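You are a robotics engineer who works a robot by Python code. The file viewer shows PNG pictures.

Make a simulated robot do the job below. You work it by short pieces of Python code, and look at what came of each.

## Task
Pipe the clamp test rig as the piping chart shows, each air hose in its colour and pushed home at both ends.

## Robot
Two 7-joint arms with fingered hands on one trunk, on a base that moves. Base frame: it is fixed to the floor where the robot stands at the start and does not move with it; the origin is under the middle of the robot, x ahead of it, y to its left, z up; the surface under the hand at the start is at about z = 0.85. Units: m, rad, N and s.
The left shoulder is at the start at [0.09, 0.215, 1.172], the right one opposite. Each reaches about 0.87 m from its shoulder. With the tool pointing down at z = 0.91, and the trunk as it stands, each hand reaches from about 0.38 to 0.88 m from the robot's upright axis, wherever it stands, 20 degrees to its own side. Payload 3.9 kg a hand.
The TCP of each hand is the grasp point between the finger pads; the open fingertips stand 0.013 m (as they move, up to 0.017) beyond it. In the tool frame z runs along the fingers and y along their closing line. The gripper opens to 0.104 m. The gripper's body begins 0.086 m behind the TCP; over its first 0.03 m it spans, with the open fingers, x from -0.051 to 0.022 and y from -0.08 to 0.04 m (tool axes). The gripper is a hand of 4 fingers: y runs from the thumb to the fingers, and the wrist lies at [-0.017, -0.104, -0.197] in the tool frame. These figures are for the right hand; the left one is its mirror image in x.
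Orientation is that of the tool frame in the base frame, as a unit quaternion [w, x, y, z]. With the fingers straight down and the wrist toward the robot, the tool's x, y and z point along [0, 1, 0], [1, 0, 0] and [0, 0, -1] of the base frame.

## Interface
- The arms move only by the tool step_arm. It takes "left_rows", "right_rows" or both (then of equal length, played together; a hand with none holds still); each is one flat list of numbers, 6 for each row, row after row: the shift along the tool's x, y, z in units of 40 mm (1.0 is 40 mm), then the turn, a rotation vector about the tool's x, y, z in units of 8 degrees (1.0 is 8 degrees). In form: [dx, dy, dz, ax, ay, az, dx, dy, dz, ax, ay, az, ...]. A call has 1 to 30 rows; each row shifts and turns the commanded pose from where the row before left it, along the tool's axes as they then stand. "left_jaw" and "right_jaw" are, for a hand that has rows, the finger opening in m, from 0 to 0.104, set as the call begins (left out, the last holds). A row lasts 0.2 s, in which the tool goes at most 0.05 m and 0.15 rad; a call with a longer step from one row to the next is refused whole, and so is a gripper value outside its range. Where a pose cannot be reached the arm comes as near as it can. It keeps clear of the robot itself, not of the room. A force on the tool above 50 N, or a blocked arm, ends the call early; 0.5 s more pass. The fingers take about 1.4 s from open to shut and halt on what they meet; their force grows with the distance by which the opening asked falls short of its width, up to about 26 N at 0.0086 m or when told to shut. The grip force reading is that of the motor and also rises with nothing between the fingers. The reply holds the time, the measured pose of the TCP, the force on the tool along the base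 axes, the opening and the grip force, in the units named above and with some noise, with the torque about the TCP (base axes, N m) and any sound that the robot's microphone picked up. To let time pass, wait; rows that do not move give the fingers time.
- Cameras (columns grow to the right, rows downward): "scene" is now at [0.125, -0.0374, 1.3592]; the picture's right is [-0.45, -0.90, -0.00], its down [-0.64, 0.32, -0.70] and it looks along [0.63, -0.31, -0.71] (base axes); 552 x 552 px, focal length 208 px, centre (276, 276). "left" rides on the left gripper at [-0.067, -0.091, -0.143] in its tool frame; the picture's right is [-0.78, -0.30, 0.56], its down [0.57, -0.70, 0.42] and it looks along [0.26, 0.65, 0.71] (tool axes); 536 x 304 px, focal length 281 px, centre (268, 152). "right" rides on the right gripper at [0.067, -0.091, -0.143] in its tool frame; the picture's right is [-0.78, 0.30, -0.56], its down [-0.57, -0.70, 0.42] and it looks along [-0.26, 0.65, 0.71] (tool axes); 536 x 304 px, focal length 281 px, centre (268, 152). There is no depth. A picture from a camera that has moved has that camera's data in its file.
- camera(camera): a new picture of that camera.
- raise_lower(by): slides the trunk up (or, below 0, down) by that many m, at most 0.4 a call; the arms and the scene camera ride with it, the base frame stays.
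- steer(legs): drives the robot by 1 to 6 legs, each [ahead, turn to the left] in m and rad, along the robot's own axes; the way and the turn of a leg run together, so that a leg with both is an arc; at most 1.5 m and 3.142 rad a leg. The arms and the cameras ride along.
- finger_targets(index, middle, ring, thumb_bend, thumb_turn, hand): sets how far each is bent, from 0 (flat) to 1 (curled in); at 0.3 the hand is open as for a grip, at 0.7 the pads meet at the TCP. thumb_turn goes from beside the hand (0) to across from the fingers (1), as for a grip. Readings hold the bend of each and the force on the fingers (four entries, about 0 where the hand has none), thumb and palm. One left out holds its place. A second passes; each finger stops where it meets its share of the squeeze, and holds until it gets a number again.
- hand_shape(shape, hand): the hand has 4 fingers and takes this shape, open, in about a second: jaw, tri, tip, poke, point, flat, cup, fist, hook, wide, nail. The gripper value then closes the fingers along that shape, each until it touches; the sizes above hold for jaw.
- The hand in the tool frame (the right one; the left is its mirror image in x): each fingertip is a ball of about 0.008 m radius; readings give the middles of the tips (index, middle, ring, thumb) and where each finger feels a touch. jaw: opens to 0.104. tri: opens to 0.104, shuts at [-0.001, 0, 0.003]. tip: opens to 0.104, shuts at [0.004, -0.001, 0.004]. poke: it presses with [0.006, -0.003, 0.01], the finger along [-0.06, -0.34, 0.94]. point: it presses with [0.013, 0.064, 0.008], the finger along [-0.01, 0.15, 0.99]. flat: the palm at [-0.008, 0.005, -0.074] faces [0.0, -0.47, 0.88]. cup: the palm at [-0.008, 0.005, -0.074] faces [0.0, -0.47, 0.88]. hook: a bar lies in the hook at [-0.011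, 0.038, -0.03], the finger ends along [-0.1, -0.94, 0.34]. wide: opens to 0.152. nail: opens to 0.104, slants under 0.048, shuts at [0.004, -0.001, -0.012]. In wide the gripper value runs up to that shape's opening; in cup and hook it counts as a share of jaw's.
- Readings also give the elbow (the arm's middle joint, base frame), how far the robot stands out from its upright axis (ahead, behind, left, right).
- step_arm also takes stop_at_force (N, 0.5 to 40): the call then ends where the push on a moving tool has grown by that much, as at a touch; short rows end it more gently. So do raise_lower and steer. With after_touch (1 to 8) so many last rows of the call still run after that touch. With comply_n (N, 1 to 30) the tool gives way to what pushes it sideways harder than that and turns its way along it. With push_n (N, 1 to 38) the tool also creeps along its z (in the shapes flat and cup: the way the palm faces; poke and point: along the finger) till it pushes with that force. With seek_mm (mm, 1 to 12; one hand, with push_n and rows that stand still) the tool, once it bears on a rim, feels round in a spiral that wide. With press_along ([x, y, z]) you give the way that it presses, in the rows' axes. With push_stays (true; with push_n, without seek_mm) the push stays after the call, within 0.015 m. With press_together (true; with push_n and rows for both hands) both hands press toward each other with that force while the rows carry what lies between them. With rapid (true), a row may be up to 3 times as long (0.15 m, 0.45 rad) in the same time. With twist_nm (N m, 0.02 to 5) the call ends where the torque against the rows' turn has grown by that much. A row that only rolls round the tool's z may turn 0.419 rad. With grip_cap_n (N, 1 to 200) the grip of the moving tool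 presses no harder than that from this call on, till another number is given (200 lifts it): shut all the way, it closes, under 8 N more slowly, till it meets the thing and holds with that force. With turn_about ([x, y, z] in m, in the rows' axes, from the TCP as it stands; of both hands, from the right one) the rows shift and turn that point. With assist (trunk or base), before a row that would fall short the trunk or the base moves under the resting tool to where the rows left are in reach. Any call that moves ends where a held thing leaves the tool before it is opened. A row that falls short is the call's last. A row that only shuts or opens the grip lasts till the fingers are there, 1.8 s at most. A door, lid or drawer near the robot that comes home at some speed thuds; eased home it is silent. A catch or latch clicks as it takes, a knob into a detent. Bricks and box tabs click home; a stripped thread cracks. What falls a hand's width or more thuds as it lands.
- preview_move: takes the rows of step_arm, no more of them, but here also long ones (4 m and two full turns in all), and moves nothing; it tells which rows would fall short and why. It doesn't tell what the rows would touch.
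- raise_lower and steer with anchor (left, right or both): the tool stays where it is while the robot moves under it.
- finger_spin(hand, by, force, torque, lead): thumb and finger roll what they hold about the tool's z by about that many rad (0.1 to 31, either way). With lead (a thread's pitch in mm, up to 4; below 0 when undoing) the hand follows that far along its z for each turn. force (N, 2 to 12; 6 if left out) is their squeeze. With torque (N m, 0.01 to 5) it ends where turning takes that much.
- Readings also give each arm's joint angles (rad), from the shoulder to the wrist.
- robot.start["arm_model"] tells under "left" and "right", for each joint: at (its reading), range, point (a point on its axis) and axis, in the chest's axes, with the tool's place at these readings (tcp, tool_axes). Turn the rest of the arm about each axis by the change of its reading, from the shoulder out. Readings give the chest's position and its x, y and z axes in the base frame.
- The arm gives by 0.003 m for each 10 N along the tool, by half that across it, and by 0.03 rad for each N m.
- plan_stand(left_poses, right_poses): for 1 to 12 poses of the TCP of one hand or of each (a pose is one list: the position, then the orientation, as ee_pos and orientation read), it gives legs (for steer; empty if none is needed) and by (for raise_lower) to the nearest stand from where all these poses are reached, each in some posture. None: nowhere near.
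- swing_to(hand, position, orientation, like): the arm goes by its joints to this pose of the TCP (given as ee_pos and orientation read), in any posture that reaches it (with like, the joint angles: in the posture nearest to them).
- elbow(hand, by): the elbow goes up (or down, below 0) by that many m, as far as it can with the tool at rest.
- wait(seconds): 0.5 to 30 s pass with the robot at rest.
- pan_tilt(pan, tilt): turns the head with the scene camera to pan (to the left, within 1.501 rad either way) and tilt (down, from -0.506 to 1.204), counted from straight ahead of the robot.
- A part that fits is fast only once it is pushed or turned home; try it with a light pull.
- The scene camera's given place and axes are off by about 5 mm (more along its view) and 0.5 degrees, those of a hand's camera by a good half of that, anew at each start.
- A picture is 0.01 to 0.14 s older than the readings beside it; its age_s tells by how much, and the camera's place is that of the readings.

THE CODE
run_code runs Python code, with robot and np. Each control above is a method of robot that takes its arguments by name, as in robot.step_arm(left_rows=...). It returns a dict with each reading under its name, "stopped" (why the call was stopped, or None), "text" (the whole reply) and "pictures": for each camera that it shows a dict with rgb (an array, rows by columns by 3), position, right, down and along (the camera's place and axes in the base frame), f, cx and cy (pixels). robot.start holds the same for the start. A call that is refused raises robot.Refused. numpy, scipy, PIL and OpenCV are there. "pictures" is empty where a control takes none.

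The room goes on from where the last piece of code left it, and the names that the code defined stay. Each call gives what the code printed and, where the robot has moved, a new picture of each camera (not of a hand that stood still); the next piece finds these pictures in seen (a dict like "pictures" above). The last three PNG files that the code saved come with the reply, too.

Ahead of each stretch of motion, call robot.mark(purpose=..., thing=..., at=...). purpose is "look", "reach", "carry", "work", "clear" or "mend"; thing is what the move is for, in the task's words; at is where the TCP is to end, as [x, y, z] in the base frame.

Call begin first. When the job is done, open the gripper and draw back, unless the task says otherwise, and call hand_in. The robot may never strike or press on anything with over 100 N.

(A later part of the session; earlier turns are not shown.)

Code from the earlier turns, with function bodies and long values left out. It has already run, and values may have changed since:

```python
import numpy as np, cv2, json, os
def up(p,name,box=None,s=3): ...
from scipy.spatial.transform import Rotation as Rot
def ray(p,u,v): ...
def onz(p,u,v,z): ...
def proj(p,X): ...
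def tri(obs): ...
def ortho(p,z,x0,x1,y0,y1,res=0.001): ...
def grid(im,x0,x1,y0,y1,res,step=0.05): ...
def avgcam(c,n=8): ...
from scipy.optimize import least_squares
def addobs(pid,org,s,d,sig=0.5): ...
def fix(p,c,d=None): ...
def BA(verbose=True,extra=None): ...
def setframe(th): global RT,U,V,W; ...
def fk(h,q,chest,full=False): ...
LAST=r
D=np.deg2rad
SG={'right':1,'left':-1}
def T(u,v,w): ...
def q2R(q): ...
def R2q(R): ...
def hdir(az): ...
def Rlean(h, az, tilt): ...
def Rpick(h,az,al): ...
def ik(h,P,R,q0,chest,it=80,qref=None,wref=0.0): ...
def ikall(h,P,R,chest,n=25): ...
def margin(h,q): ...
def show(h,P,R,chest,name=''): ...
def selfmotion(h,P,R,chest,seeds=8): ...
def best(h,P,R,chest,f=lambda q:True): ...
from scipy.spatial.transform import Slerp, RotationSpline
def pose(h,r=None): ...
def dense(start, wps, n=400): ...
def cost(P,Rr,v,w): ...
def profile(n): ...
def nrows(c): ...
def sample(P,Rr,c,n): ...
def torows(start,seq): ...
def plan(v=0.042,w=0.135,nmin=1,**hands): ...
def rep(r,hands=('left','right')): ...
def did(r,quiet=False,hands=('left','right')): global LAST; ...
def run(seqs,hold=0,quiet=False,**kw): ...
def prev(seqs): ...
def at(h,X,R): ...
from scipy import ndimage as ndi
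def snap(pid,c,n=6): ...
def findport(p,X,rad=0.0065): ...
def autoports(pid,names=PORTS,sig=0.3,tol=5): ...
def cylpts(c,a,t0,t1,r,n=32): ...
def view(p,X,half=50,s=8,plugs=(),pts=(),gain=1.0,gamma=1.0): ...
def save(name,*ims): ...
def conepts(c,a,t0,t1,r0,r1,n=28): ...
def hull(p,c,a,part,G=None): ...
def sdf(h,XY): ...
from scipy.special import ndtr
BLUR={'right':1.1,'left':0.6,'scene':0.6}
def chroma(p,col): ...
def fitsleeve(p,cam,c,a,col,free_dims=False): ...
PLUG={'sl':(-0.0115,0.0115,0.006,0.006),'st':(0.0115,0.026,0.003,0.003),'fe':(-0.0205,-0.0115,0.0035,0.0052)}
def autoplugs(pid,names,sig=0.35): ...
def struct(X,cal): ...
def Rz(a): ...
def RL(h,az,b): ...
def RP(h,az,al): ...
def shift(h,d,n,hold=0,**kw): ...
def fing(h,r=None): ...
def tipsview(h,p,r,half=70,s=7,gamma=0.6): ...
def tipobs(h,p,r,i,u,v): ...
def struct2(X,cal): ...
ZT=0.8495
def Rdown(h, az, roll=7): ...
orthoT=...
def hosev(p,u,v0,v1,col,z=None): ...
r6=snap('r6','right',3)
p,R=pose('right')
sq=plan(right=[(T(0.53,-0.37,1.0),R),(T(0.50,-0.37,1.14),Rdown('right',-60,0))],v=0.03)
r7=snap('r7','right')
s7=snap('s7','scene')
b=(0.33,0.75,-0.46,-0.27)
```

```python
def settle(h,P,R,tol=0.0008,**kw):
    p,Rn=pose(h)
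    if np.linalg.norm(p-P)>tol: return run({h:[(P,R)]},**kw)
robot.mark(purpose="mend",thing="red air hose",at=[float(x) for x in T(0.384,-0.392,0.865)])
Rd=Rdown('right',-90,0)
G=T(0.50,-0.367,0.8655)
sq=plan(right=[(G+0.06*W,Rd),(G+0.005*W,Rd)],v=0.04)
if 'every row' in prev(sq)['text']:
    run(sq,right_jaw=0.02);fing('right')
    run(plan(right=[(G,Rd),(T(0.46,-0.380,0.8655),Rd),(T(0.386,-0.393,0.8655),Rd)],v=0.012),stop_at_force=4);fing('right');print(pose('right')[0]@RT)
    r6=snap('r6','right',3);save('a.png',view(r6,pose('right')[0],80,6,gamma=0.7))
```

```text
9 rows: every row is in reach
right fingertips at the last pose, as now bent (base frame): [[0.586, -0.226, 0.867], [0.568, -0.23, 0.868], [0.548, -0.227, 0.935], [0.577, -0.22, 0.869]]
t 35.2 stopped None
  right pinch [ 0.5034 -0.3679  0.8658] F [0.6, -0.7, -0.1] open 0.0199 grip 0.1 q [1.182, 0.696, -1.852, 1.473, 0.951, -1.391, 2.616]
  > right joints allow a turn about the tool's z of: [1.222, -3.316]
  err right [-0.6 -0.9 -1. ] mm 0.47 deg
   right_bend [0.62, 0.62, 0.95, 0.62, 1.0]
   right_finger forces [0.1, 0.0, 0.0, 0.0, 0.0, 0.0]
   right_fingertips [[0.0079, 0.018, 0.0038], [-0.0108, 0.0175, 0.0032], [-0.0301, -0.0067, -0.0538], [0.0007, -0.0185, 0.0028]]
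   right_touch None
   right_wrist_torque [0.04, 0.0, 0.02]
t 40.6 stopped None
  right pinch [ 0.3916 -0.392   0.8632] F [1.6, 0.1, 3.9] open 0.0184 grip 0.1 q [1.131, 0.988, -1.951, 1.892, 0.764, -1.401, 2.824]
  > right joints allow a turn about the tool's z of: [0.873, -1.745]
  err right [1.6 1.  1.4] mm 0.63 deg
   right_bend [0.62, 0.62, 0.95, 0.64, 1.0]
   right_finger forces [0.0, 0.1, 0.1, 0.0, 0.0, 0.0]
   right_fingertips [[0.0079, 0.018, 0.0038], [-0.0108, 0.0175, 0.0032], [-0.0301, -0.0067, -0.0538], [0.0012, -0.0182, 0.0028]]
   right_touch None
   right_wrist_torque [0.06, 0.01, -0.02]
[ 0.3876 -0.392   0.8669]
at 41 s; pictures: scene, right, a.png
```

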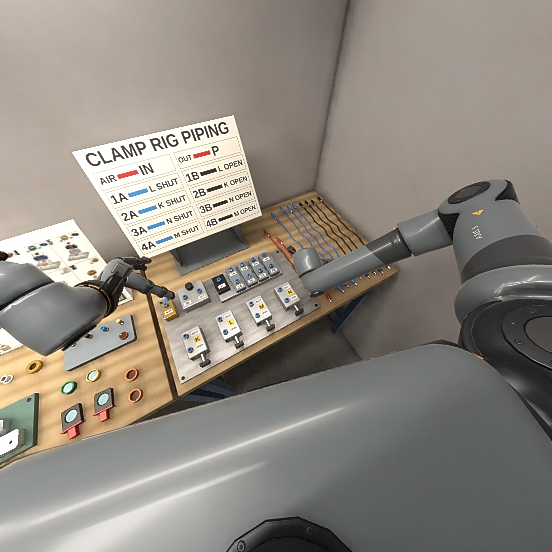

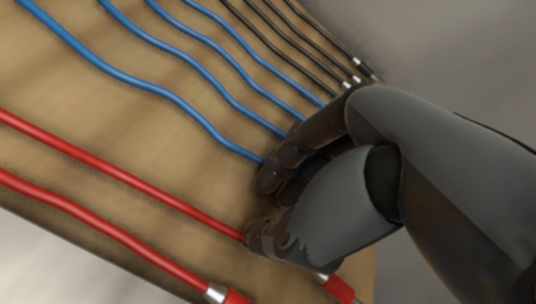

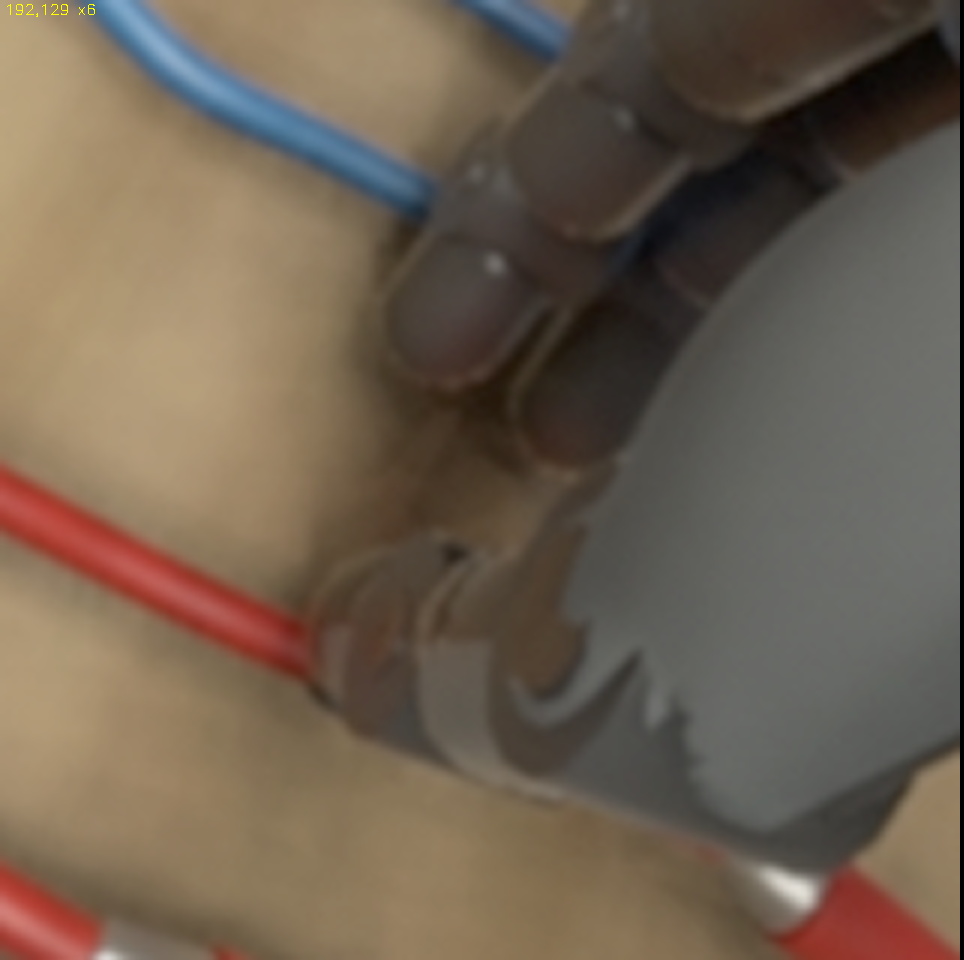

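```python
def fitlying(p,cam,X0,az0,col):
    # plug lying on the bench: fit u,v,azimuth to the colour mask of the sleeve
    c=np.array(X0,float);a=hdir(az0);az=az0
    for it in range(3):
        h=hull(p,c,a,'sl');lo=np.maximum(h.min(0).astype(int)-5,0);hi=np.minimum(h.max(0).astype(int)+6,p['rgb'].shape[1::-1])
        xs,ys=np.meshgrid(np.arange(lo[0],hi[0]),np.arange(lo[1],hi[1]));XY=np.c_[xs.ravel(),ys.ravel()]+0.5
        f=chroma(p,col)[ys,xs].ravel();hp=proj(p,conepts(c,a,-0.05,-0.018,0.007,0.007));hp=hp[cv2.convexHull(hp.astype(np.float32),returnPoints=False)[:,0]]
        keep=(sdf(h,XY)<5)&(sdf(hp,XY)>0);XY=XY[keep];f=f[keep];rear=(p['position']-c)@a<0
        def res(x):
            cc=c+U*x[0]*1e-3+V*x[1]*1e-3;aa=hdir(az+x[2])
            m=ndtr(-sdf(hull(p,cc,aa,'sl'),XY)/BLUR[cam])*ndtr(sdf(hull(p,cc,aa,'fe' if rear else 'st'),XY)/BLUR[cam])
            A=np.c_[m,np.ones(len(m))];k=np.linalg.lstsq(A,f,rcond=None)[0];return A@k-f
        x=least_squares(res,np.zeros(3)+0.1,diff_step=0.05).x
        c=c+U*x[0]*1e-3+V*x[1]*1e-3;az+=x[2];a=hdir(az)
    return c,az
X0=onz(r6,340,287,0.8557);print(X0@RT)
c,az=fitlying(r6,'right',X0,180,'r');print(c@RT,az)
save('a.png',view(r6,c,40,8,[(c,hdir(az))]))
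```

```text
[ 0.3144 -0.3774  0.8557]
[ 0.317  -0.376   0.8557] 172.0589392722024
at 41 s; pictures: a.png
```

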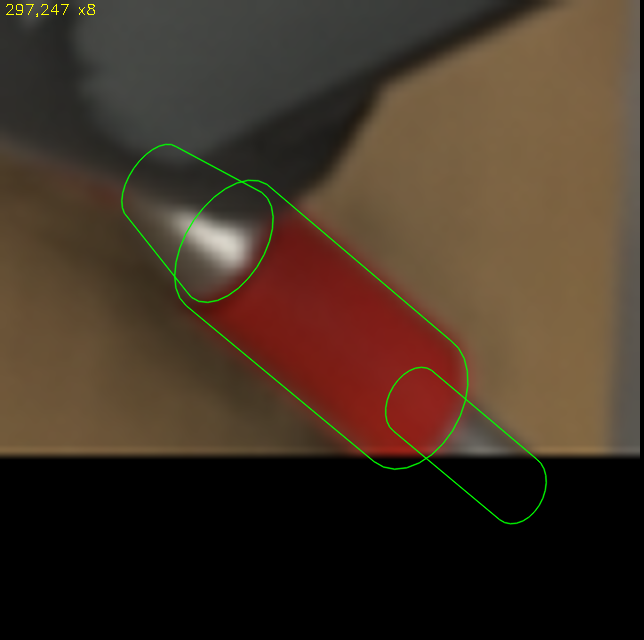

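```python
robot.mark(purpose="reach",thing="red air hose",at=[float(x) for x in c+0.008*W])
Rd=Rdown('right',-96,0);G=c+0.001*U;G[2]=0.8660
p,R=pose('right')
sq=plan(right=[(p+0.022*W,R),(G+0.022*W,Rd),(G,Rd)],v=0.022)
if 'every row' in prev(sq)['text']:
    run(sq,right_jaw=0.026)
    p,R=pose('right');d=G-p;d[2]=0
    r=did(robot.step_arm(right_rows=[float(x) for x in R.T@d/0.04]+[0.]*3+[0.]*6*2,push_n=3),hands=('right',));fing('right');print(pose('right')[0]@RT)
    r6=snap('r6','right',3);a=view(r6,pose('right')[0],60,6,[(c,hdir(174))],gamma=0.7)
    r=did(robot.step_arm(right_rows=[0.]*6*3,push_n=3,right_jaw=0.0,grip_cap_n=10),hands=('right',));fing('right');print(pose('right')[0]@RT)
    r6=snap('r6','right',3);save('a.png',a,view(r6,pose('right')[0],60,6,[(c,hdir(174))],gamma=0.7))
```

```text
7 rows: every row is in reach
right fingertips at the last pose, as now bent (base frame): [[0.415, -0.297, 0.862], [0.396, -0.3, 0.862], [0.374, -0.278, 0.92], [0.402, -0.263, 0.863]]
t 42.5 stopped None
  right pinch [ 0.3192 -0.3778  0.8625] F [-0.1, -0.8, -0.7] open 0.0265 grip 0.1 q [0.935, 1.077, -1.838, 2.059, 0.668, -1.552, 2.936]
  > right joints allow a turn about the tool's z of: [0.524, -1.92]
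  err right [-2.7 -1.4  0.2] mm 0.34 deg
t 43.4 stopped None
  right pinch [ 0.3243 -0.3743  0.8607] F [0.0, -0.7, 0.9] open 0.0265 grip 0.0 q [0.935, 1.065, -1.834, 2.044, 0.672, -1.548, 2.934]
  > right joints allow a turn about the tool's z of: [0.524, -1.92]
   right_bend [0.6, 0.6, 0.95, 0.6, 1.0]
   right_finger forces [0.0, 0.0, 0.0, 0.0, 0.0, 0.1]
   right_fingertips [[0.0099, 0.0209, 0.0045], [-0.0113, 0.0207, 0.0037], [-0.0301, -0.0067, -0.0538], [0.0005, -0.0217, 0.0033]]
   right_touch None
   right_wrist_torque [0.01, 0.0, -0.01]
[ 0.3203 -0.3739  0.8644]
t 45.6 stopped None
  right pinch [ 0.3241 -0.3738  0.8604] F [-0.1, -0.9, 3.3] open 0.0076 grip 9.7 q [0.934, 1.065, -1.834, 2.044, 0.668, -1.548, 2.934]
  > right joints allow a turn about the tool's z of: [0.524, -1.92]
   right_bend [0.69, 0.69, 1.0, 0.65, 1.0]
   right_finger forces [4.5, 4.5, 0.0, 0.0, 8.9, 0.0]
   right_fingertips [[0.0078, 0.0105, 0.0036], [-0.0113, 0.0096, 0.0048], [-0.0297, -0.0051, -0.0626], [-0.0002, -0.0131, 0.0014]]
   right_touch [[0.0057, 0.0051, 0.0066], [-0.0107, 0.0042, 0.0059], None, [0.0002, -0.008, 0.0052]]
   right_wrist_torque [0.0, 0.01, 0.01]
[ 0.3201 -0.3734  0.8641]
at 46 s; pictures: scene, right, a.png
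```

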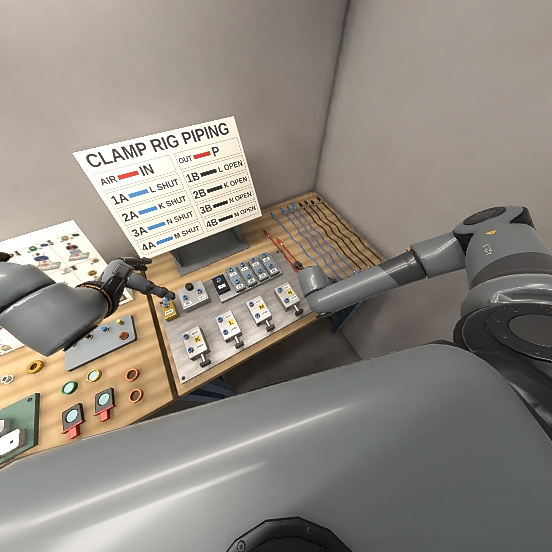

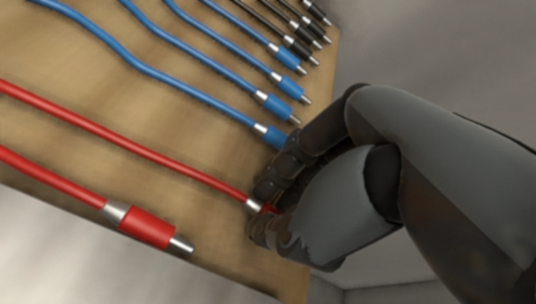

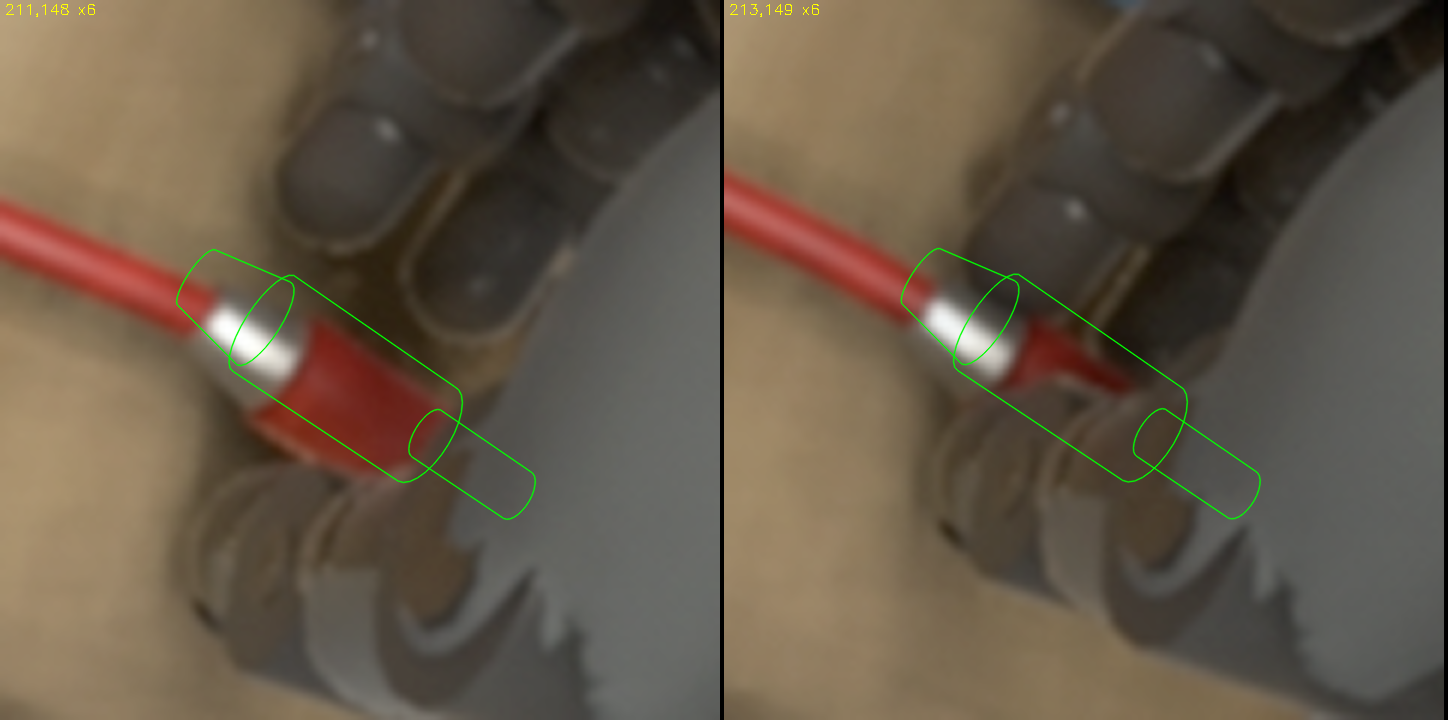

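```python
def edge_u(p,vs):
    out=[]
    for v in vs:
        us=np.arange(0.25,0.29,0.0002);uv=proj(p,np.array([T(u,v,ZT) for u in us]))-0.5
        im=p['rgb'].astype(float);g=ndi.map_coordinates(im[...,0]-im[...,2],[uv[:,1],uv[:,0]],order=1)
        out.append(round(float(us[np.argmax(ndi.gaussian_filter1d(g,3,order=1))]),4))
    return out
print(edge_u(r6,[-0.33,-0.335,-0.34,-0.6,-0.63,-0.66]))
CH=np.array(LAST['chest position'])
for v in(-0.376,-0.44,-0.55,-0.66):
    for tilt in(0,15):
        R=Rpick('right',180,tilt);q=best('right',T(0.245,v,0.85),R,CH,lambda q:q[5]<0);print(v,tilt,q.round(2),margin('right',q).round(2),(fk('right',q,CH,True)[2][3]@RT).round(2))
p,R=pose('right')
Re=Rdown('right',-90,0)
sq=plan(right=[(p+0.006*W,R),(T(0.25,-0.376,0.870),Re),(T(0.247,-0.376,0.862),Re)],v=0.02);prev(sq)
```

```text
[0.2882, 0.2736, 0.2738, 0.2728, 0.2732, 0.2728]
-0.376 0 [-0.47  0.21 -0.42  1.94 -0.63 -1.5   1.7 ] 0.51 [-0.11 -0.24  1.08]
-0.376 15 [-0.35 -0.06 -0.27  1.78 -0.8  -1.63  1.38] 0.34 [-0.05 -0.19  1.07]
-0.44 0 [-0.44  0.22 -0.25  1.91 -0.53 -1.42  1.58] 0.59 [-0.11 -0.25  1.08]
-0.44 15 [ 0.7   1.23 -1.66  2.04  0.63 -1.56  2.55] 0.45 [ 0.08 -0.51  1.27]
-0.55 0 [-0.33  0.29 -0.01  1.77 -0.35 -1.3   1.41] 0.69 [-0.08 -0.29  1.08]
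-0.55 15 [ 0.66  1.36 -1.61  1.87  0.64 -1.33  2.34] 0.64 [ 0.05 -0.52  1.3 ]
-0.66 0 [-0.15  1.16 -0.53  1.61  0.29 -1.09  1.96] 0.9 [-0.07 -0.48  1.22]
-0.66 15 [ 0.58  1.38 -1.49  1.59  0.7  -1.13  2.1 ] 0.88 [ 0.04 -0.52  1.3 ]
7 rows: every row is in reach
right fingertips at the last pose, as now bent (base frame): [[0.347, -0.307, 0.856], [0.328, -0.312, 0.856], [0.306, -0.302, 0.923], [0.333, -0.287, 0.858]]
at 46 s; pictures: scene
```

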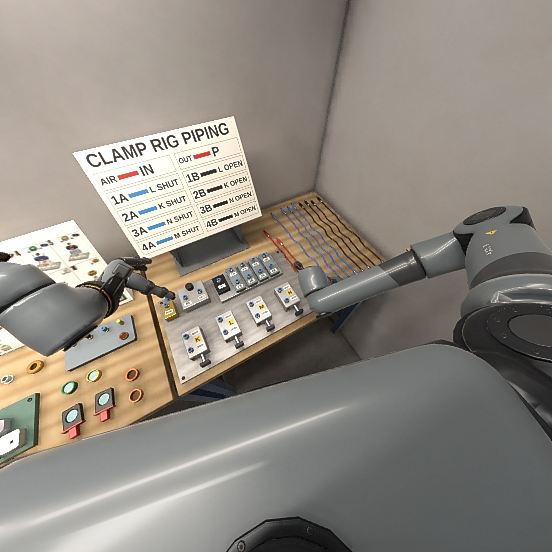

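```python
robot.mark(purpose="carry",thing="red air hose",at=[float(x) for x in T(0.249,-0.376,0.861)])
sq=plan(right=[(p+0.006*W,R),(T(0.256,-0.376,0.869),Re),(T(0.249,-0.376,0.861),Re)],v=0.02)
run(sq);fing('right');print(pose('right')[0]@RT)
r6=snap('r6','right',3);a=view(r6,pose('right')[0],60,6,gamma=0.7)
r=did(robot.step_arm(right_rows=[0.]*6*3,right_jaw=0.026),hands=('right',));fing('right')
r6=snap('r6','right',3);save('a.png',a,view(r6,pose('right')[0],60,6,gamma=0.7))
```

```text
t 47.3 stopped None
  right pinch [ 0.2521 -0.3791  0.8545] F [0.4, -0.7, -0.2] open 0.0068 grip 9.9 q [0.707, 1.203, -1.794, 2.192, 0.396, -1.58, 2.897]
  > right joints allow a turn about the tool's z of: [0.698, -1.745]
  err right [-0.9 -3.1 -2.8] mm 0.82 deg
   right_bend [0.69, 0.69, 1.0, 0.65, 1.0]
   right_finger forces [4.1, 3.3, 0.1, 0.1, 7.5, 0.0]
   right_fingertips [[0.008, 0.009, 0.0045], [-0.0113, 0.0096, 0.0048], [-0.0303, -0.005, -0.0642], [-0.0002, -0.0131, 0.0014]]
   right_touch [[0.0046, 0.0049, 0.0058], [-0.0105, 0.0041, 0.0065], None, [-0.0008, -0.0081, 0.0048]]
   right_wrist_torque [-0.02, -0.03, 0.0]
[ 0.2481 -0.3791  0.8582]
t 49.0 stopped None
  right pinch [ 0.2523 -0.379   0.8549] F [0.2, 0.7, 0.1] open 0.026 grip 0.0 q [0.707, 1.203, -1.794, 2.194, 0.398, -1.58, 2.896]
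  > right joints allow a turn about the tool's z of: [0.698, -1.745]
   right_bend [0.6, 0.6, 0.95, 0.59, 1.0]
   right_finger forces [0.0, 0.1, 0.0, 0.1, 0.0, 0.0]
   right_fingertips [[0.0086, 0.0215, 0.0033], [-0.0112, 0.0214, 0.0041], [-0.0299, -0.0071, -0.0545], [-0.0001, -0.0218, 0.0029]]
   right_touch None
   right_wrist_torque [0.04, 0.0, 0.0]
at 49 s; pictures: scene, right, a.png
```

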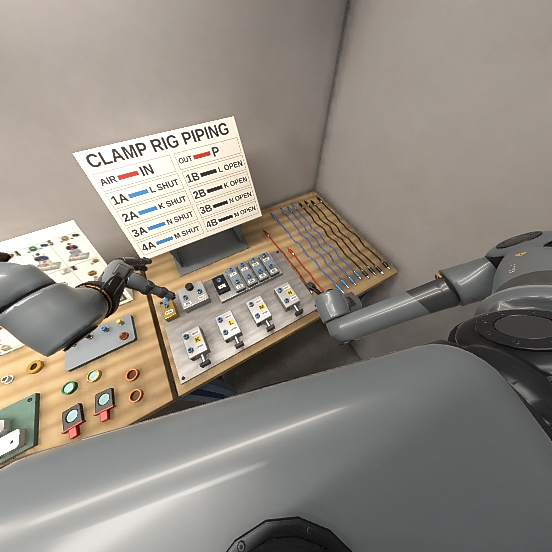

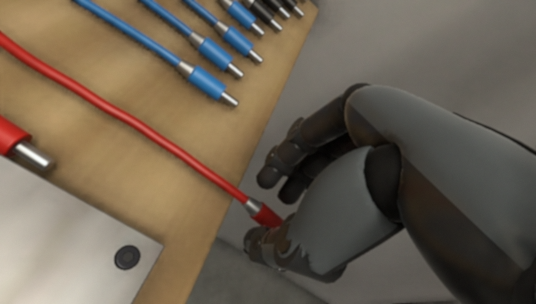

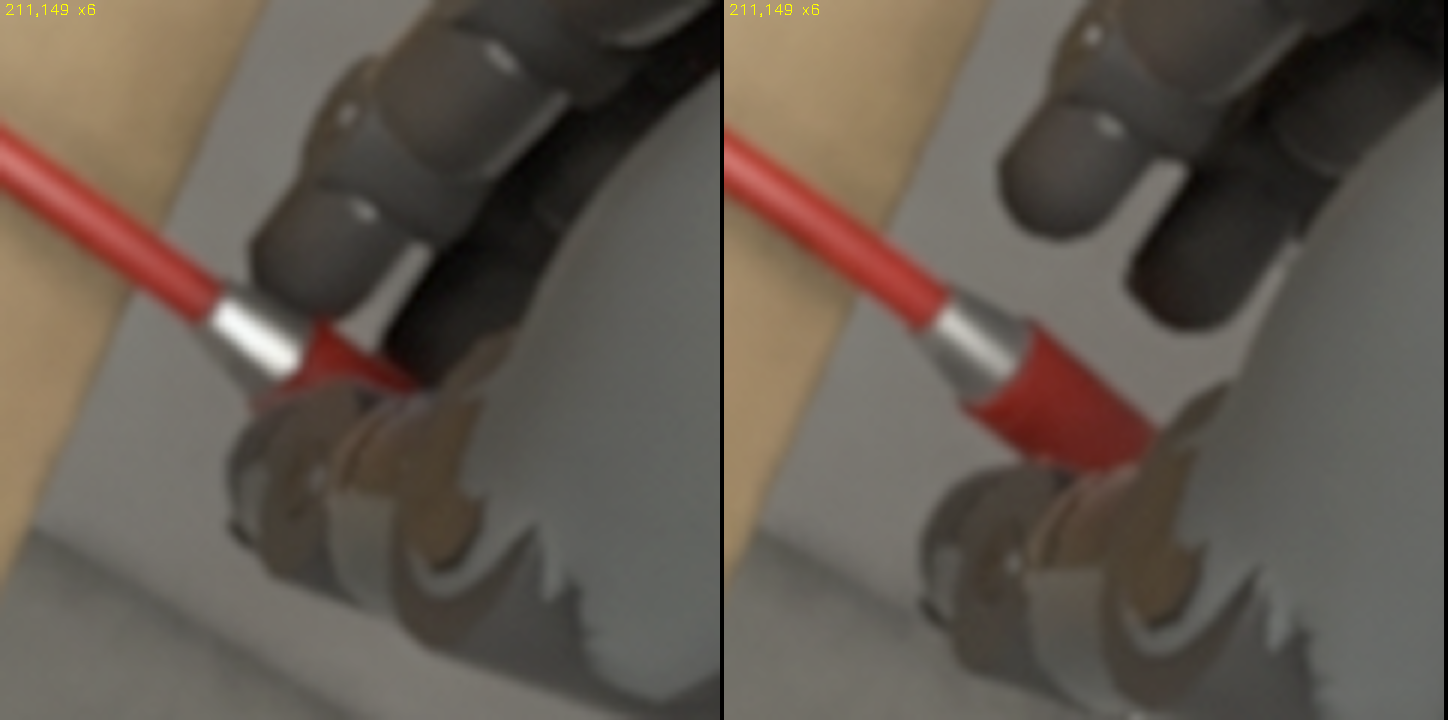

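```python
from matplotlib.path import Path as MPath
THUMB={'open':np.array([(241,243),(246,229),(258,224),(278,224),(288,208),(300,195),(330,150),(536,100),(536,304),(250,304)],float),
       'shut':np.array([(246,235),(252,216),(264,210),(280,211),(294,200),(300,190),(330,150),(536,100),(536,304),(250,304)],float)}
def thumbpoly(h,state):
    q=THUMB[state].copy()
    if h=='left': q[:,0]=536-q[:,0]+THOFF[0];q[:,1]+=THOFF[1]
    return q
THOFF=[0,0]
def frame(a):
    e1=np.cross(a,[0.3,0.5,0.81]);e1/=np.linalg.norm(e1);return e1,np.cross(a,e1)
def edgepts(p,c,a,parts):
    # 3D silhouette points in plug coordinates (t, radial vector) with image normals
    o=p['position'];w=o-c;w=w-a*(w@a);dist=np.linalg.norm(w);w/=dist;sd=np.cross(a,w);out=[]
    def add(t,rv,tan,outw): out.append((t,rv,tan,outw))
    for part in parts:
        if part in('sl','st','fe'):
            t0,t1,r0,r1=PLUG[part]
            if part=='st':t1-=0.002
            for t in np.arange(t0+0.0015,t1-0.001,0.0012):
                r=r0+(r1-r0)*(t-t0)/(t1-t0)
                for sg in(1,-1):
                    k=r/dist;d=sg*sd*np.sqrt(1-k*k)+w*k;add(t,r*d,a+d*(r1-r0)/(t1-t0),d)
        else:
            t,r,half,sgn={'rear':(-0.0115,0.0057,1,-1),'front':(0.0115,0.006,1,1),'neck':(-0.0205,0.0033,1,-1),'tip':(0.0245,0.0025,1,1)}[part]
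            facing=((o-c-a*t)@a)*sgn>0
            if part=='tip' and facing: half=-1
            if part=='front' and facing: half=-1
            for ph in np.linspace(-1.1,1.1,9 if r>0.005 else 4):
                if part=='front' and facing and abs(ph)<0.7: continue
                d=half*w*np.cos(ph)+sd*np.sin(ph);add(t,r*d,np.cross(a,d),a*sgn)
    return out
def edgefit(views,c,a,sig_c=0.004,sig_a=0.2,rng_px=(4,3,2,1.5),prior=None,verbose=True):
    # views: list of (picture, parts, occluding polygons, weight)
    c0,a0=np.array(c,float),np.array(a,float);c,a=c0.copy(),a0.copy()
    ims=[cv2.GaussianBlur(v[0]['rgb'].astype(np.float32)**0.6,(0,0),0.5) for v in views]
    for rg in rng_px:
        M=[]
        for (p,parts,polys,wt),im in zip(views,ims):
            for t,rv,tan,outw in edgepts(p,c,a,parts):
                X=c+a*t+rv;uv=proj(p,X);tv=proj(p,X+tan*1e-4)-uv
                if np.linalg.norm(tv)<1e-3 or not(3<uv[0]<im.shape[1]-3 and 3<uv[1]<im.shape[0]-3):continue
                if any(MPath(q).contains_point(uv) for q in polys):continue
                n=np.array([tv[1],-tv[0]])/np.linalg.norm(tv);ds=np.arange(-rg-0.5,rg+0.51,0.25);xy=uv+ds[:,None]*n-0.5
                prof=np.stack([ndi.map_coordinates(im[...,k],[xy[:,1],xy[:,0]],order=1) for k in range(3)],1)
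                g=np.linalg.norm(prof[4:]-prof[:-4],axis=1);dd=ds[2:-2];i=np.argmax(g*np.exp(-0.5*(dd/(1.2*rg))**2))
                while 0<i<len(g)-1 and max(g[i-1],g[i+1])>g[i]: i+=1 if g[i+1]>g[i-1] else -1
                if i==0 or i==len(g)-1 or g[i]<0.7:continue
                j=np.arange(max(i-3,0),min(i+4,len(g)));ww=np.maximum(g[j]-0.75*g[i],0);d=(ww*dd[j]).sum()/ww.sum()
                M.append((p,t,rv,n,uv+d*n,wt*min(1,g[i]/2.0)))
        e1,e2=frame(a)
        def unpack(x):
            Rm=Rot.from_rotvec(e1*x[3]+e2*x[4]).as_matrix();return c+x[:3],Rm@a,Rm
        def res(x):
            cc,aa,Rm=unpack(x)
            r=np.array([w_*(proj(p,cc+aa*t+Rm@rv)-uv)@n/0.5 for p,t,rv,n,uv,w_ in M]);r=np.sign(r)*np.sqrt(2*np.log1p(r*r/2))
            return np.r_[r,(cc-c0)/sig_c,(aa-a0)/sig_a,prior(cc,aa) if prior else []]
        s=least_squares(res,np.zeros(5),x_scale=[1e-3]*3+[0.03]*2);c,a,_=unpack(s.x)
    C=np.linalg.inv(s.jac.T@s.jac)
    if verbose: print('fit n',len(M),'rms',np.sqrt(np.mean(s.fun[:len(M)]**2)).round(2),'sd mm',(np.sqrt(np.diag(RT.T@C[:3,:3]@RT))*1e3).round(1),'deg',np.rad2deg(np.sqrt(np.diag(C)[3:])).round(1))
    global LASTM;LASTM=M
    return c,a
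def viewfit(p,c,a,half=40,s=8,gamma=0.7):
    im=view(p,c,half,s,[(c,a)],gamma=gamma);uv=proj(p,c);o=np.array([int(uv[0])-half,int(uv[1])-half])
    for m in LASTM:
        if m[0] is p: cv2.circle(im,tuple(int(v) for v in (m[4]-o)*s),2,(255,255,0),-1)
    return im
E1=r6;p,R=pose('right')
hv=[hosev(E1,u,-0.395,-0.362,'r') for u in(0.278,0.285,0.295,0.305)];print(hv)
c0=p+R@[-0.0035,-0.002,0.009];print(c0@RT)
c,a=edgefit([(E1,['sl','fe','rear','neck'],[thumbpoly('right','open')],1)],c0,-U,prior=lambda c,a:[((c-a*0.03)@V-hv[0][0])/0.0007])
print(c@RT,a@RT);save('a.png',viewfit(E1,c,a))
```

```text
Traceback (most recent call last):
  File "code32", line 2, in <module>
    from matplotlib.path import Path as MPath
ModuleNotFoundError: No module named 'matplotlib'
at 49 s; pictures: none, as the robot has not moved
```

```python
THUMB={'open':np.array([(241,243),(246,229),(258,224),(278,224),(288,208),(300,195),(330,150),(536,100),(536,304),(250,304)],float),
       'shut':np.array([(246,235),(252,216),(264,210),(280,211),(294,200),(300,190),(330,150),(536,100),(536,304),(250,304)],float)}
THOFF=[0,0]
def thumbpoly(h,state):
    q=THUMB[state].copy()
    if h=='left': q[:,0]=536-q[:,0]+THOFF[0];q[:,1]+=THOFF[1]
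    return q
def inpoly(q,uv): return cv2.pointPolygonTest(np.array(q,np.float32),(float(uv[0]),float(uv[1])),False)>=0
def frame(a):
    e1=np.cross(a,[0.3,0.5,0.81]);e1/=np.linalg.norm(e1);return e1,np.cross(a,e1)
def edgepts(p,c,a,parts):
    o=p['position'];w=o-c;w=w-a*(w@a);dist=np.linalg.norm(w);w/=dist;sd=np.cross(a,w);out=[]
    for part in parts:
        if part in('sl','st','fe'):
            t0,t1,r0,r1=PLUG[part]
            if part=='st':t1-=0.002
            for t in np.arange(t0+0.0015,t1-0.001,0.0012):
                r=r0+(r1-r0)*(t-t0)/(t1-t0)
                for sg in(1,-1):
                    k=r/dist;d=sg*sd*np.sqrt(1-k*k)+w*k;out.append((t,r*d,a+d*(r1-r0)/(t1-t0),part))
        else:
            t,r,half,sgn={'rear':(-0.0115,0.0057,1,-1),'front':(0.0115,0.006,1,1),'neck':(-0.0205,0.0033,1,-1),'tip':(0.0245,0.0025,1,1)}[part]
            facing=((o-c-a*t)@a)*sgn>0
            if part in('tip','front') and facing: half=-1
            for ph in np.linspace(-1.1,1.1,9 if r>0.005 else 4):
                if part=='front' and facing and abs(ph)<0.7: continue
                d=half*w*np.cos(ph)+sd*np.sin(ph);out.append((t,r*d,np.cross(a,d),part))
    # drop points hidden behind the sleeve
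    hs=hull(p,c,a,'sl');far='st' if (o-c)@a<0 else 'fe'
    return [q for q in out if not(q[3] in(('st','tip') if far=='st' else('fe','neck')) and sdf(hs,proj(p,c+a*q[0]+q[1])[None])[0]<1.5)]
def edgefit(views,c,a,sig_c=0.004,sig_a=0.2,rng_px=(4,3,2,1.5),prior=None,verbose=True):
    global LASTM
    c0,a0=np.array(c,float),np.array(a,float);c,a=c0.copy(),a0.copy()
    ims=[cv2.GaussianBlur(v[0]['rgb'].astype(np.float32)**0.6,(0,0),0.5) for v in views]
    for rg in rng_px:
        M=[]
        for (p,parts,polys,wt),im in zip(views,ims):
            for t,rv,tan,part in edgepts(p,c,a,parts):
                X=c+a*t+rv;uv=proj(p,X);tv=proj(p,X+tan*1e-4)-uv
                if np.linalg.norm(tv)<1e-3 or not(3<uv[0]<im.shape[1]-3 and 3<uv[1]<im.shape[0]-3):continue
                if any(inpoly(q,uv) for q in polys):continue
                n=np.array([tv[1],-tv[0]])/np.linalg.norm(tv);ds=np.arange(-rg-0.5,rg+0.51,0.25);xy=uv+ds[:,None]*n-0.5
                prof=np.stack([ndi.map_coordinates(im[...,k],[xy[:,1],xy[:,0]],order=1) for k in range(3)],1)
                g=np.linalg.norm(prof[4:]-prof[:-4],axis=1);dd=ds[2:-2];i=np.argmax(g*np.exp(-0.5*(dd/(1.2*rg))**2))
                while 0<i<len(g)-1 and max(g[i-1],g[i+1])>g[i]: i+=1 if g[i+1]>g[i-1] else -1
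                if i==0 or i==len(g)-1 or g[i]<0.7:continue
                j=np.arange(max(i-3,0),min(i+4,len(g)));ww=np.maximum(g[j]-0.75*g[i],0);d=(ww*dd[j]).sum()/ww.sum()
                M.append((p,t,rv,n,uv+d*n,wt*min(1,g[i]/2.0)))
        e1,e2=frame(a)
        def unpack(x):
            Rm=Rot.from_rotvec(e1*x[3]+e2*x[4]).as_matrix();return c+x[:3],Rm@a,Rm
        def res(x):
            cc,aa,Rm=unpack(x)
            r=np.array([w_*(proj(p,cc+aa*t+Rm@rv)-uv)@n/0.5 for p,t,rv,n,uv,w_ in M]);r=np.sign(r)*np.sqrt(2*np.log1p(r*r/2))
            return np.r_[r,(cc-c0)/sig_c,(aa-a0)/sig_a,prior(cc,aa) if prior else []]
        s=least_squares(res,np.zeros(5),x_scale=[1e-3]*3+[0.03]*2);c,a,_=unpack(s.x)
    C=np.linalg.inv(s.jac.T@s.jac)
    if verbose: print('fit n',len(M),'rms',np.sqrt(np.mean(s.fun[:len(M)]**2)).round(2),'sd mm',(np.sqrt(np.diag(RT.T@C[:3,:3]@RT))*1e3).round(1),'deg',np.rad2deg(np.sqrt(np.diag(C)[3:])).round(1))
    LASTM=M
    return c,a
def viewfit(p,c,a,half=40,s=8,gamma=0.7):
    im=view(p,c,half,s,[(c,a)],gamma=gamma);uv=proj(p,c);o=np.array([int(uv[0])-half,int(uv[1])-half])
    for m in LASTM:
        if m[0] is p: cv2.circle(im,tuple(int(v) for v in (m[4]-o)*s),2,(255,255,0),-1)
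    return im
E1=r6;p,R=pose('right')
hv=[hosev(E1,u,-0.395,-0.362,'r') for u in(0.278,0.285,0.295,0.305)];print(hv)
c0=p+R@[-0.0035,-0.002,0.009];print(c0@RT)
c,a=edgefit([(E1,['sl','fe','rear','neck'],[thumbpoly('right','open')],1)],c0,-U,prior=lambda c,a:[((c-a*0.03)@V-hv[0][0])/0.0007])
print(c@RT,a@RT);save('a.png',viewfit(E1,c,a))
```

```text
[[-0.3785], [-0.3788], [-0.3789], [-0.3794]]
[ 0.2448 -0.3769  0.8496]
fit n 43 rms 0.61 sd mm [0.4 1.1 1.6] deg [3.9 0.7]
[ 0.244  -0.3763  0.8504] [-0.9929  0.0712 -0.095 ]
at 49 s; pictures: a.png
```

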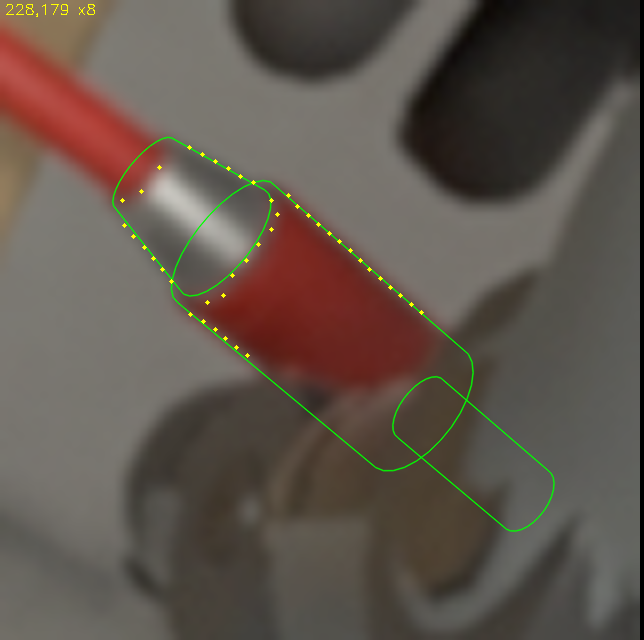

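```python
PLUG['fe']=(-0.020,-0.0115,0.0034,0.0052)
GR={'right':np.array([-0.0015,-0.001,0.0045]),'left':np.array([0.0015,-0.001,0.0045])}
def Rgrip(h,a,yd,beta):
    y=yd-a*(yd@a);y/=np.linalg.norm(y);b=D(beta);k=np.cross(y,a)
    z=a*np.cos(b)+SG[h]*k*np.sin(b);x=np.cross(y,z);R=np.array([x,y,z]).T
    assert np.allclose(R.T@a,[-SG[h]*np.sin(b),0,np.cos(b)]),R.T@a
    return R
def grasp_pose(h,c,a,yd,beta,back=0.001):
    R=Rgrip(h,a,yd,beta);return (c-a*back-R@GR[h],R)
def turn_about_path(h,goal,pivot_tool,n=6):
    p,R=pose(h);sl=Slerp([0,1],Rot.from_matrix([R,goal[1]]));X0=p+R@pivot_tool;X1=goal[0]+goal[1]@pivot_tool
    return [((X0+(X1-X0)*t)-sl(t).as_matrix()@pivot_tool,sl(t).as_matrix()) for t in np.linspace(0,1,n+1)[1:]]
gp=grasp_pose('right',c,a,-V,50);print(gp[0]@RT,gp[1].T@RT)
robot.mark(purpose="reach",thing="red air hose",at=[float(x) for x in gp[0]])
sq=plan(right=[gp])
if 'every row' in prev(sq)['text']:
    run(sq);E2=snap('e2','right',4)
    c2,a2=edgefit([(E1,['sl','fe','rear'],[thumbpoly('right','open')],1),(E2,['sl','fe','rear','st','front'],[thumbpoly('right','open')],1)],c,a)
    p,R=pose('right');print(c2@RT,a2@RT,R.T@(c2-p),R.T@a2)
    save('a.png',viewfit(E1,c2,a2),viewfit(E2,c2,a2))
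```

```text
[ 0.2487 -0.3776  0.8534] [[ 0.8219 -0.0545 -0.5671]
 [-0.0709 -0.9975 -0.0068]
 [-0.5652  0.0458 -0.8237]]
7 rows: every row is in reach
right fingertips at the last pose, as now bent (base frame): [[0.347, -0.317, 0.845], [0.331, -0.32, 0.857], [0.342, -0.29, 0.916], [0.332, -0.276, 0.852]]
t 50.8 stopped None
  right pinch [ 0.2506 -0.3754  0.8496] F [0.5, 0.0, -0.2] open 0.0261 grip 0.1 q [0.84, 0.953, -1.665, 1.868, 1.061, -1.805, 2.464]
  > right joints allow a turn about the tool's z of: [0.698, -5.061]
  err right [0.7 2.3 1.5] mm 0.38 deg
fit n 93 rms 0.69 sd mm [0.3 0.2 0.2] deg [1.1 0.5]
[ 0.2432 -0.3787  0.8468] [-0.9805 -0.0068 -0.1962] [-0.0003  0.0038  0.01  ] [-0.6986  0.0743  0.7117]
at 51 s; pictures: scene, right, a.png
```

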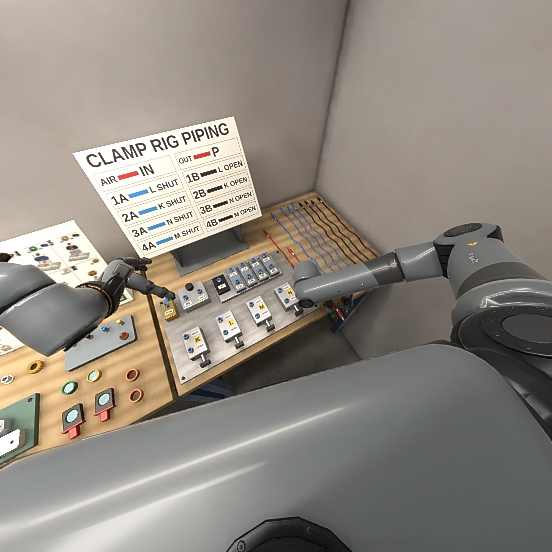

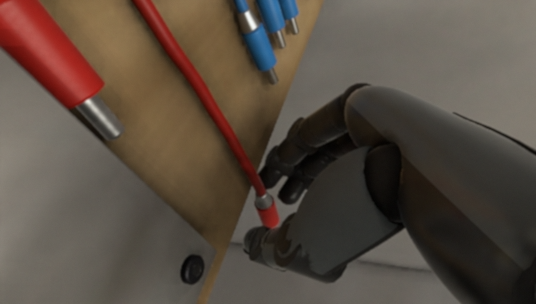

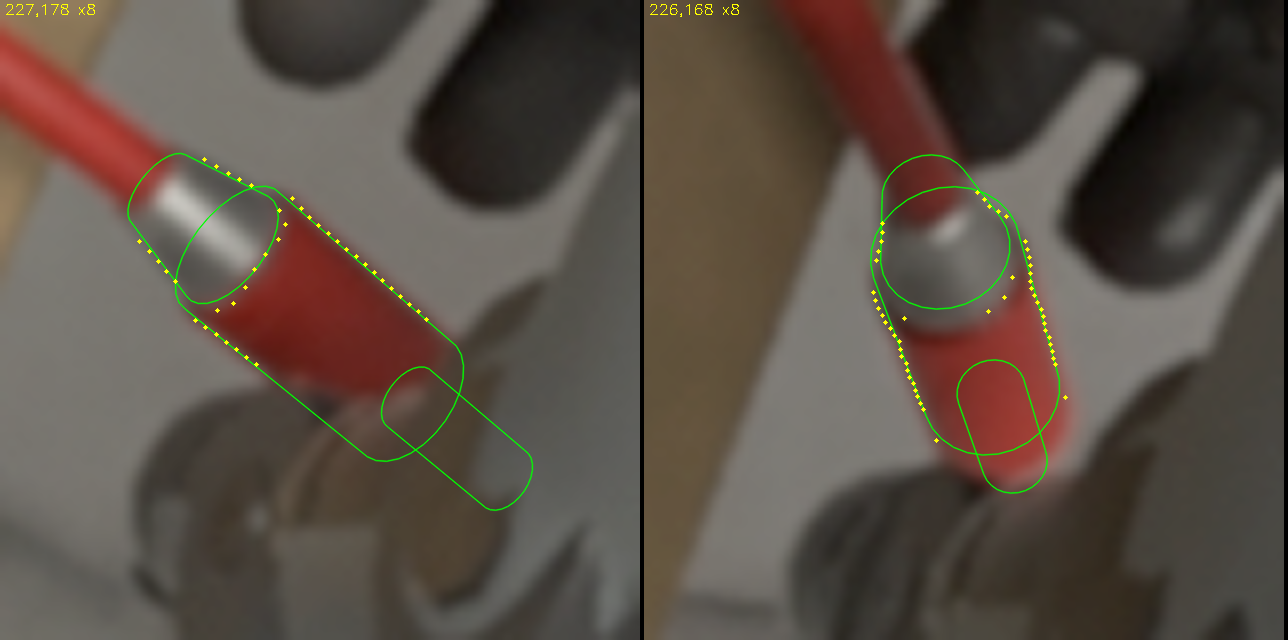

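```python
X,e=tri([(E1,227+228/8,178+247/8),(E2,226+(950-644)/8,168+268/8)]);print(X@RT,e)
c3,a3=edgefit([(E2,['sl','fe','rear','front'],[thumbpoly('right','open')],1)],X+a2*0.0115,a2,rng_px=(2.5,2,1.5));print(c3@RT,a3@RT,R.T@(c3-p),R.T@a3);i1=viewfit(E2,c3,a3)
c4,a4=edgefit([(E1,['sl','fe','rear'],[thumbpoly('right','open')],1),(E2,['sl','fe','rear','front'],[thumbpoly('right','open')],1)],c3,a3,rng_px=(2.5,2,1.5));print(c4@RT,a4@RT,R.T@(c4-p),R.T@a4)
save('a.png',i1,viewfit(E1,c4,a4),viewfit(E2,c4,a4))
```

```text
[ 0.2554 -0.3771  0.8505] [array([-0.2,  0.8]), array([ 0.4, -0.7])]
fit n 55 rms 0.69 sd mm [1.4 0.7 0.7] deg [0.9 0.6]
[ 0.2442 -0.3766  0.8482] [-0.984   0.0065 -0.1782] [-0.0004  0.0016  0.0083] [-0.7122  0.0611  0.6993]
fit n 94 rms 0.69 sd mm [0.3 0.2 0.2] deg [1.1 0.5]
[ 0.2432 -0.3787  0.8468] [-0.9807 -0.0046 -0.1955] [-0.0003  0.0038  0.01  ] [-0.6992  0.072   0.7113]
at 51 s; pictures: a.png
```

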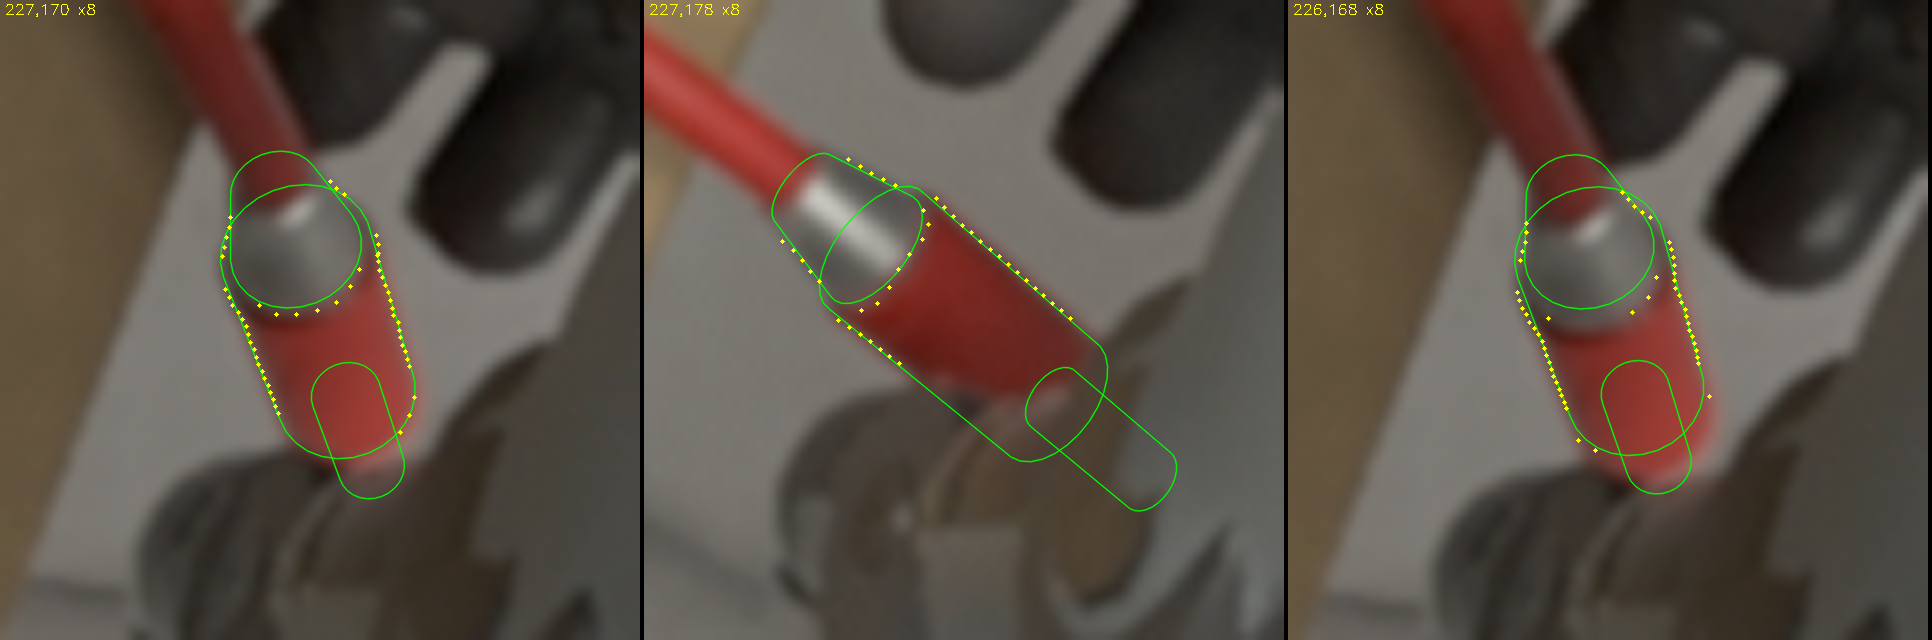

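```python
gp=grasp_pose('right',T(0.2442,-0.3768,0.8483),a3,-V,48)
run(plan(right=[gp],nmin=2));p,R=pose('right');print(R.T@(c3-p),R.T@a3)
r=did(robot.step_arm(right_rows=[0.]*6*2,right_jaw=0.0,grip_cap_n=12),hands=('right',));fing('right')
E3=snap('e3','right',4);p,R=pose('right')
c5,a5=edgefit([(E3,['sl','fe','rear'],[thumbpoly('right','shut')],1)],p+R@GR['right']+a3*0.001,a3,sig_c=0.002,rng_px=(3,2,1.5));print(c5@RT,a5@RT,R.T@(c5-p),R.T@a5)
save('a.png',viewfit(E3,c5,a5,50),view(E3,c5,50,8,gamma=0.6))
```

```text
t 52.0 stopped None
  right pinch [ 0.2485 -0.3772  0.8446] F [-0.2, -0.2, -0.4] open 0.0261 grip 0.1 q [0.834, 0.972, -1.696, 1.908, 0.976, -1.777, 2.471]
  > right joints allow a turn about the tool's z of: [0.698, -1.92]
  err right [-1.8  0.6 -1.7] mm 0.35 deg
[-0.0015 -0.0006  0.0028] [-0.7452  0.0006  0.6668]
t 53.5 stopped None
  right pinch [ 0.2485 -0.3771  0.8444] F [-0.3, 0.4, -0.6] open 0.0045 grip 12.2 q [0.833, 0.97, -1.696, 1.906, 0.977, -1.777, 2.473]
  > right joints allow a turn about the tool's z of: [0.698, -1.92]
   right_bend [0.69, 0.69, 0.98, 0.67, 1.0]
   right_finger forces [6.8, 5.4, 0.0, 0.0, 12.3, 0.1]
   right_fingertips [[0.0077, 0.008, 0.0035], [-0.0109, 0.0097, 0.0033], [-0.0304, -0.0068, -0.058], [-0.0002, -0.0127, 0.0032]]
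   right_touch [[0.0051, 0.0042, 0.0028], [-0.0089, 0.005, 0.0064], None, [-0.0008, -0.0073, 0.0024]]
   right_wrist_torque [-0.01, 0.01, 0.02]
fit n 17 rms 0.79 sd mm [1.7 1.3 1. ] deg [6.3 3.3]
[ 0.2436 -0.3769  0.8491] [-0.9926 -0.0533 -0.1094] [-0.0026 -0.0002  0.0022] [-0.7873  0.0601  0.6137]
at 54 s; pictures: scene, right, a.png
```

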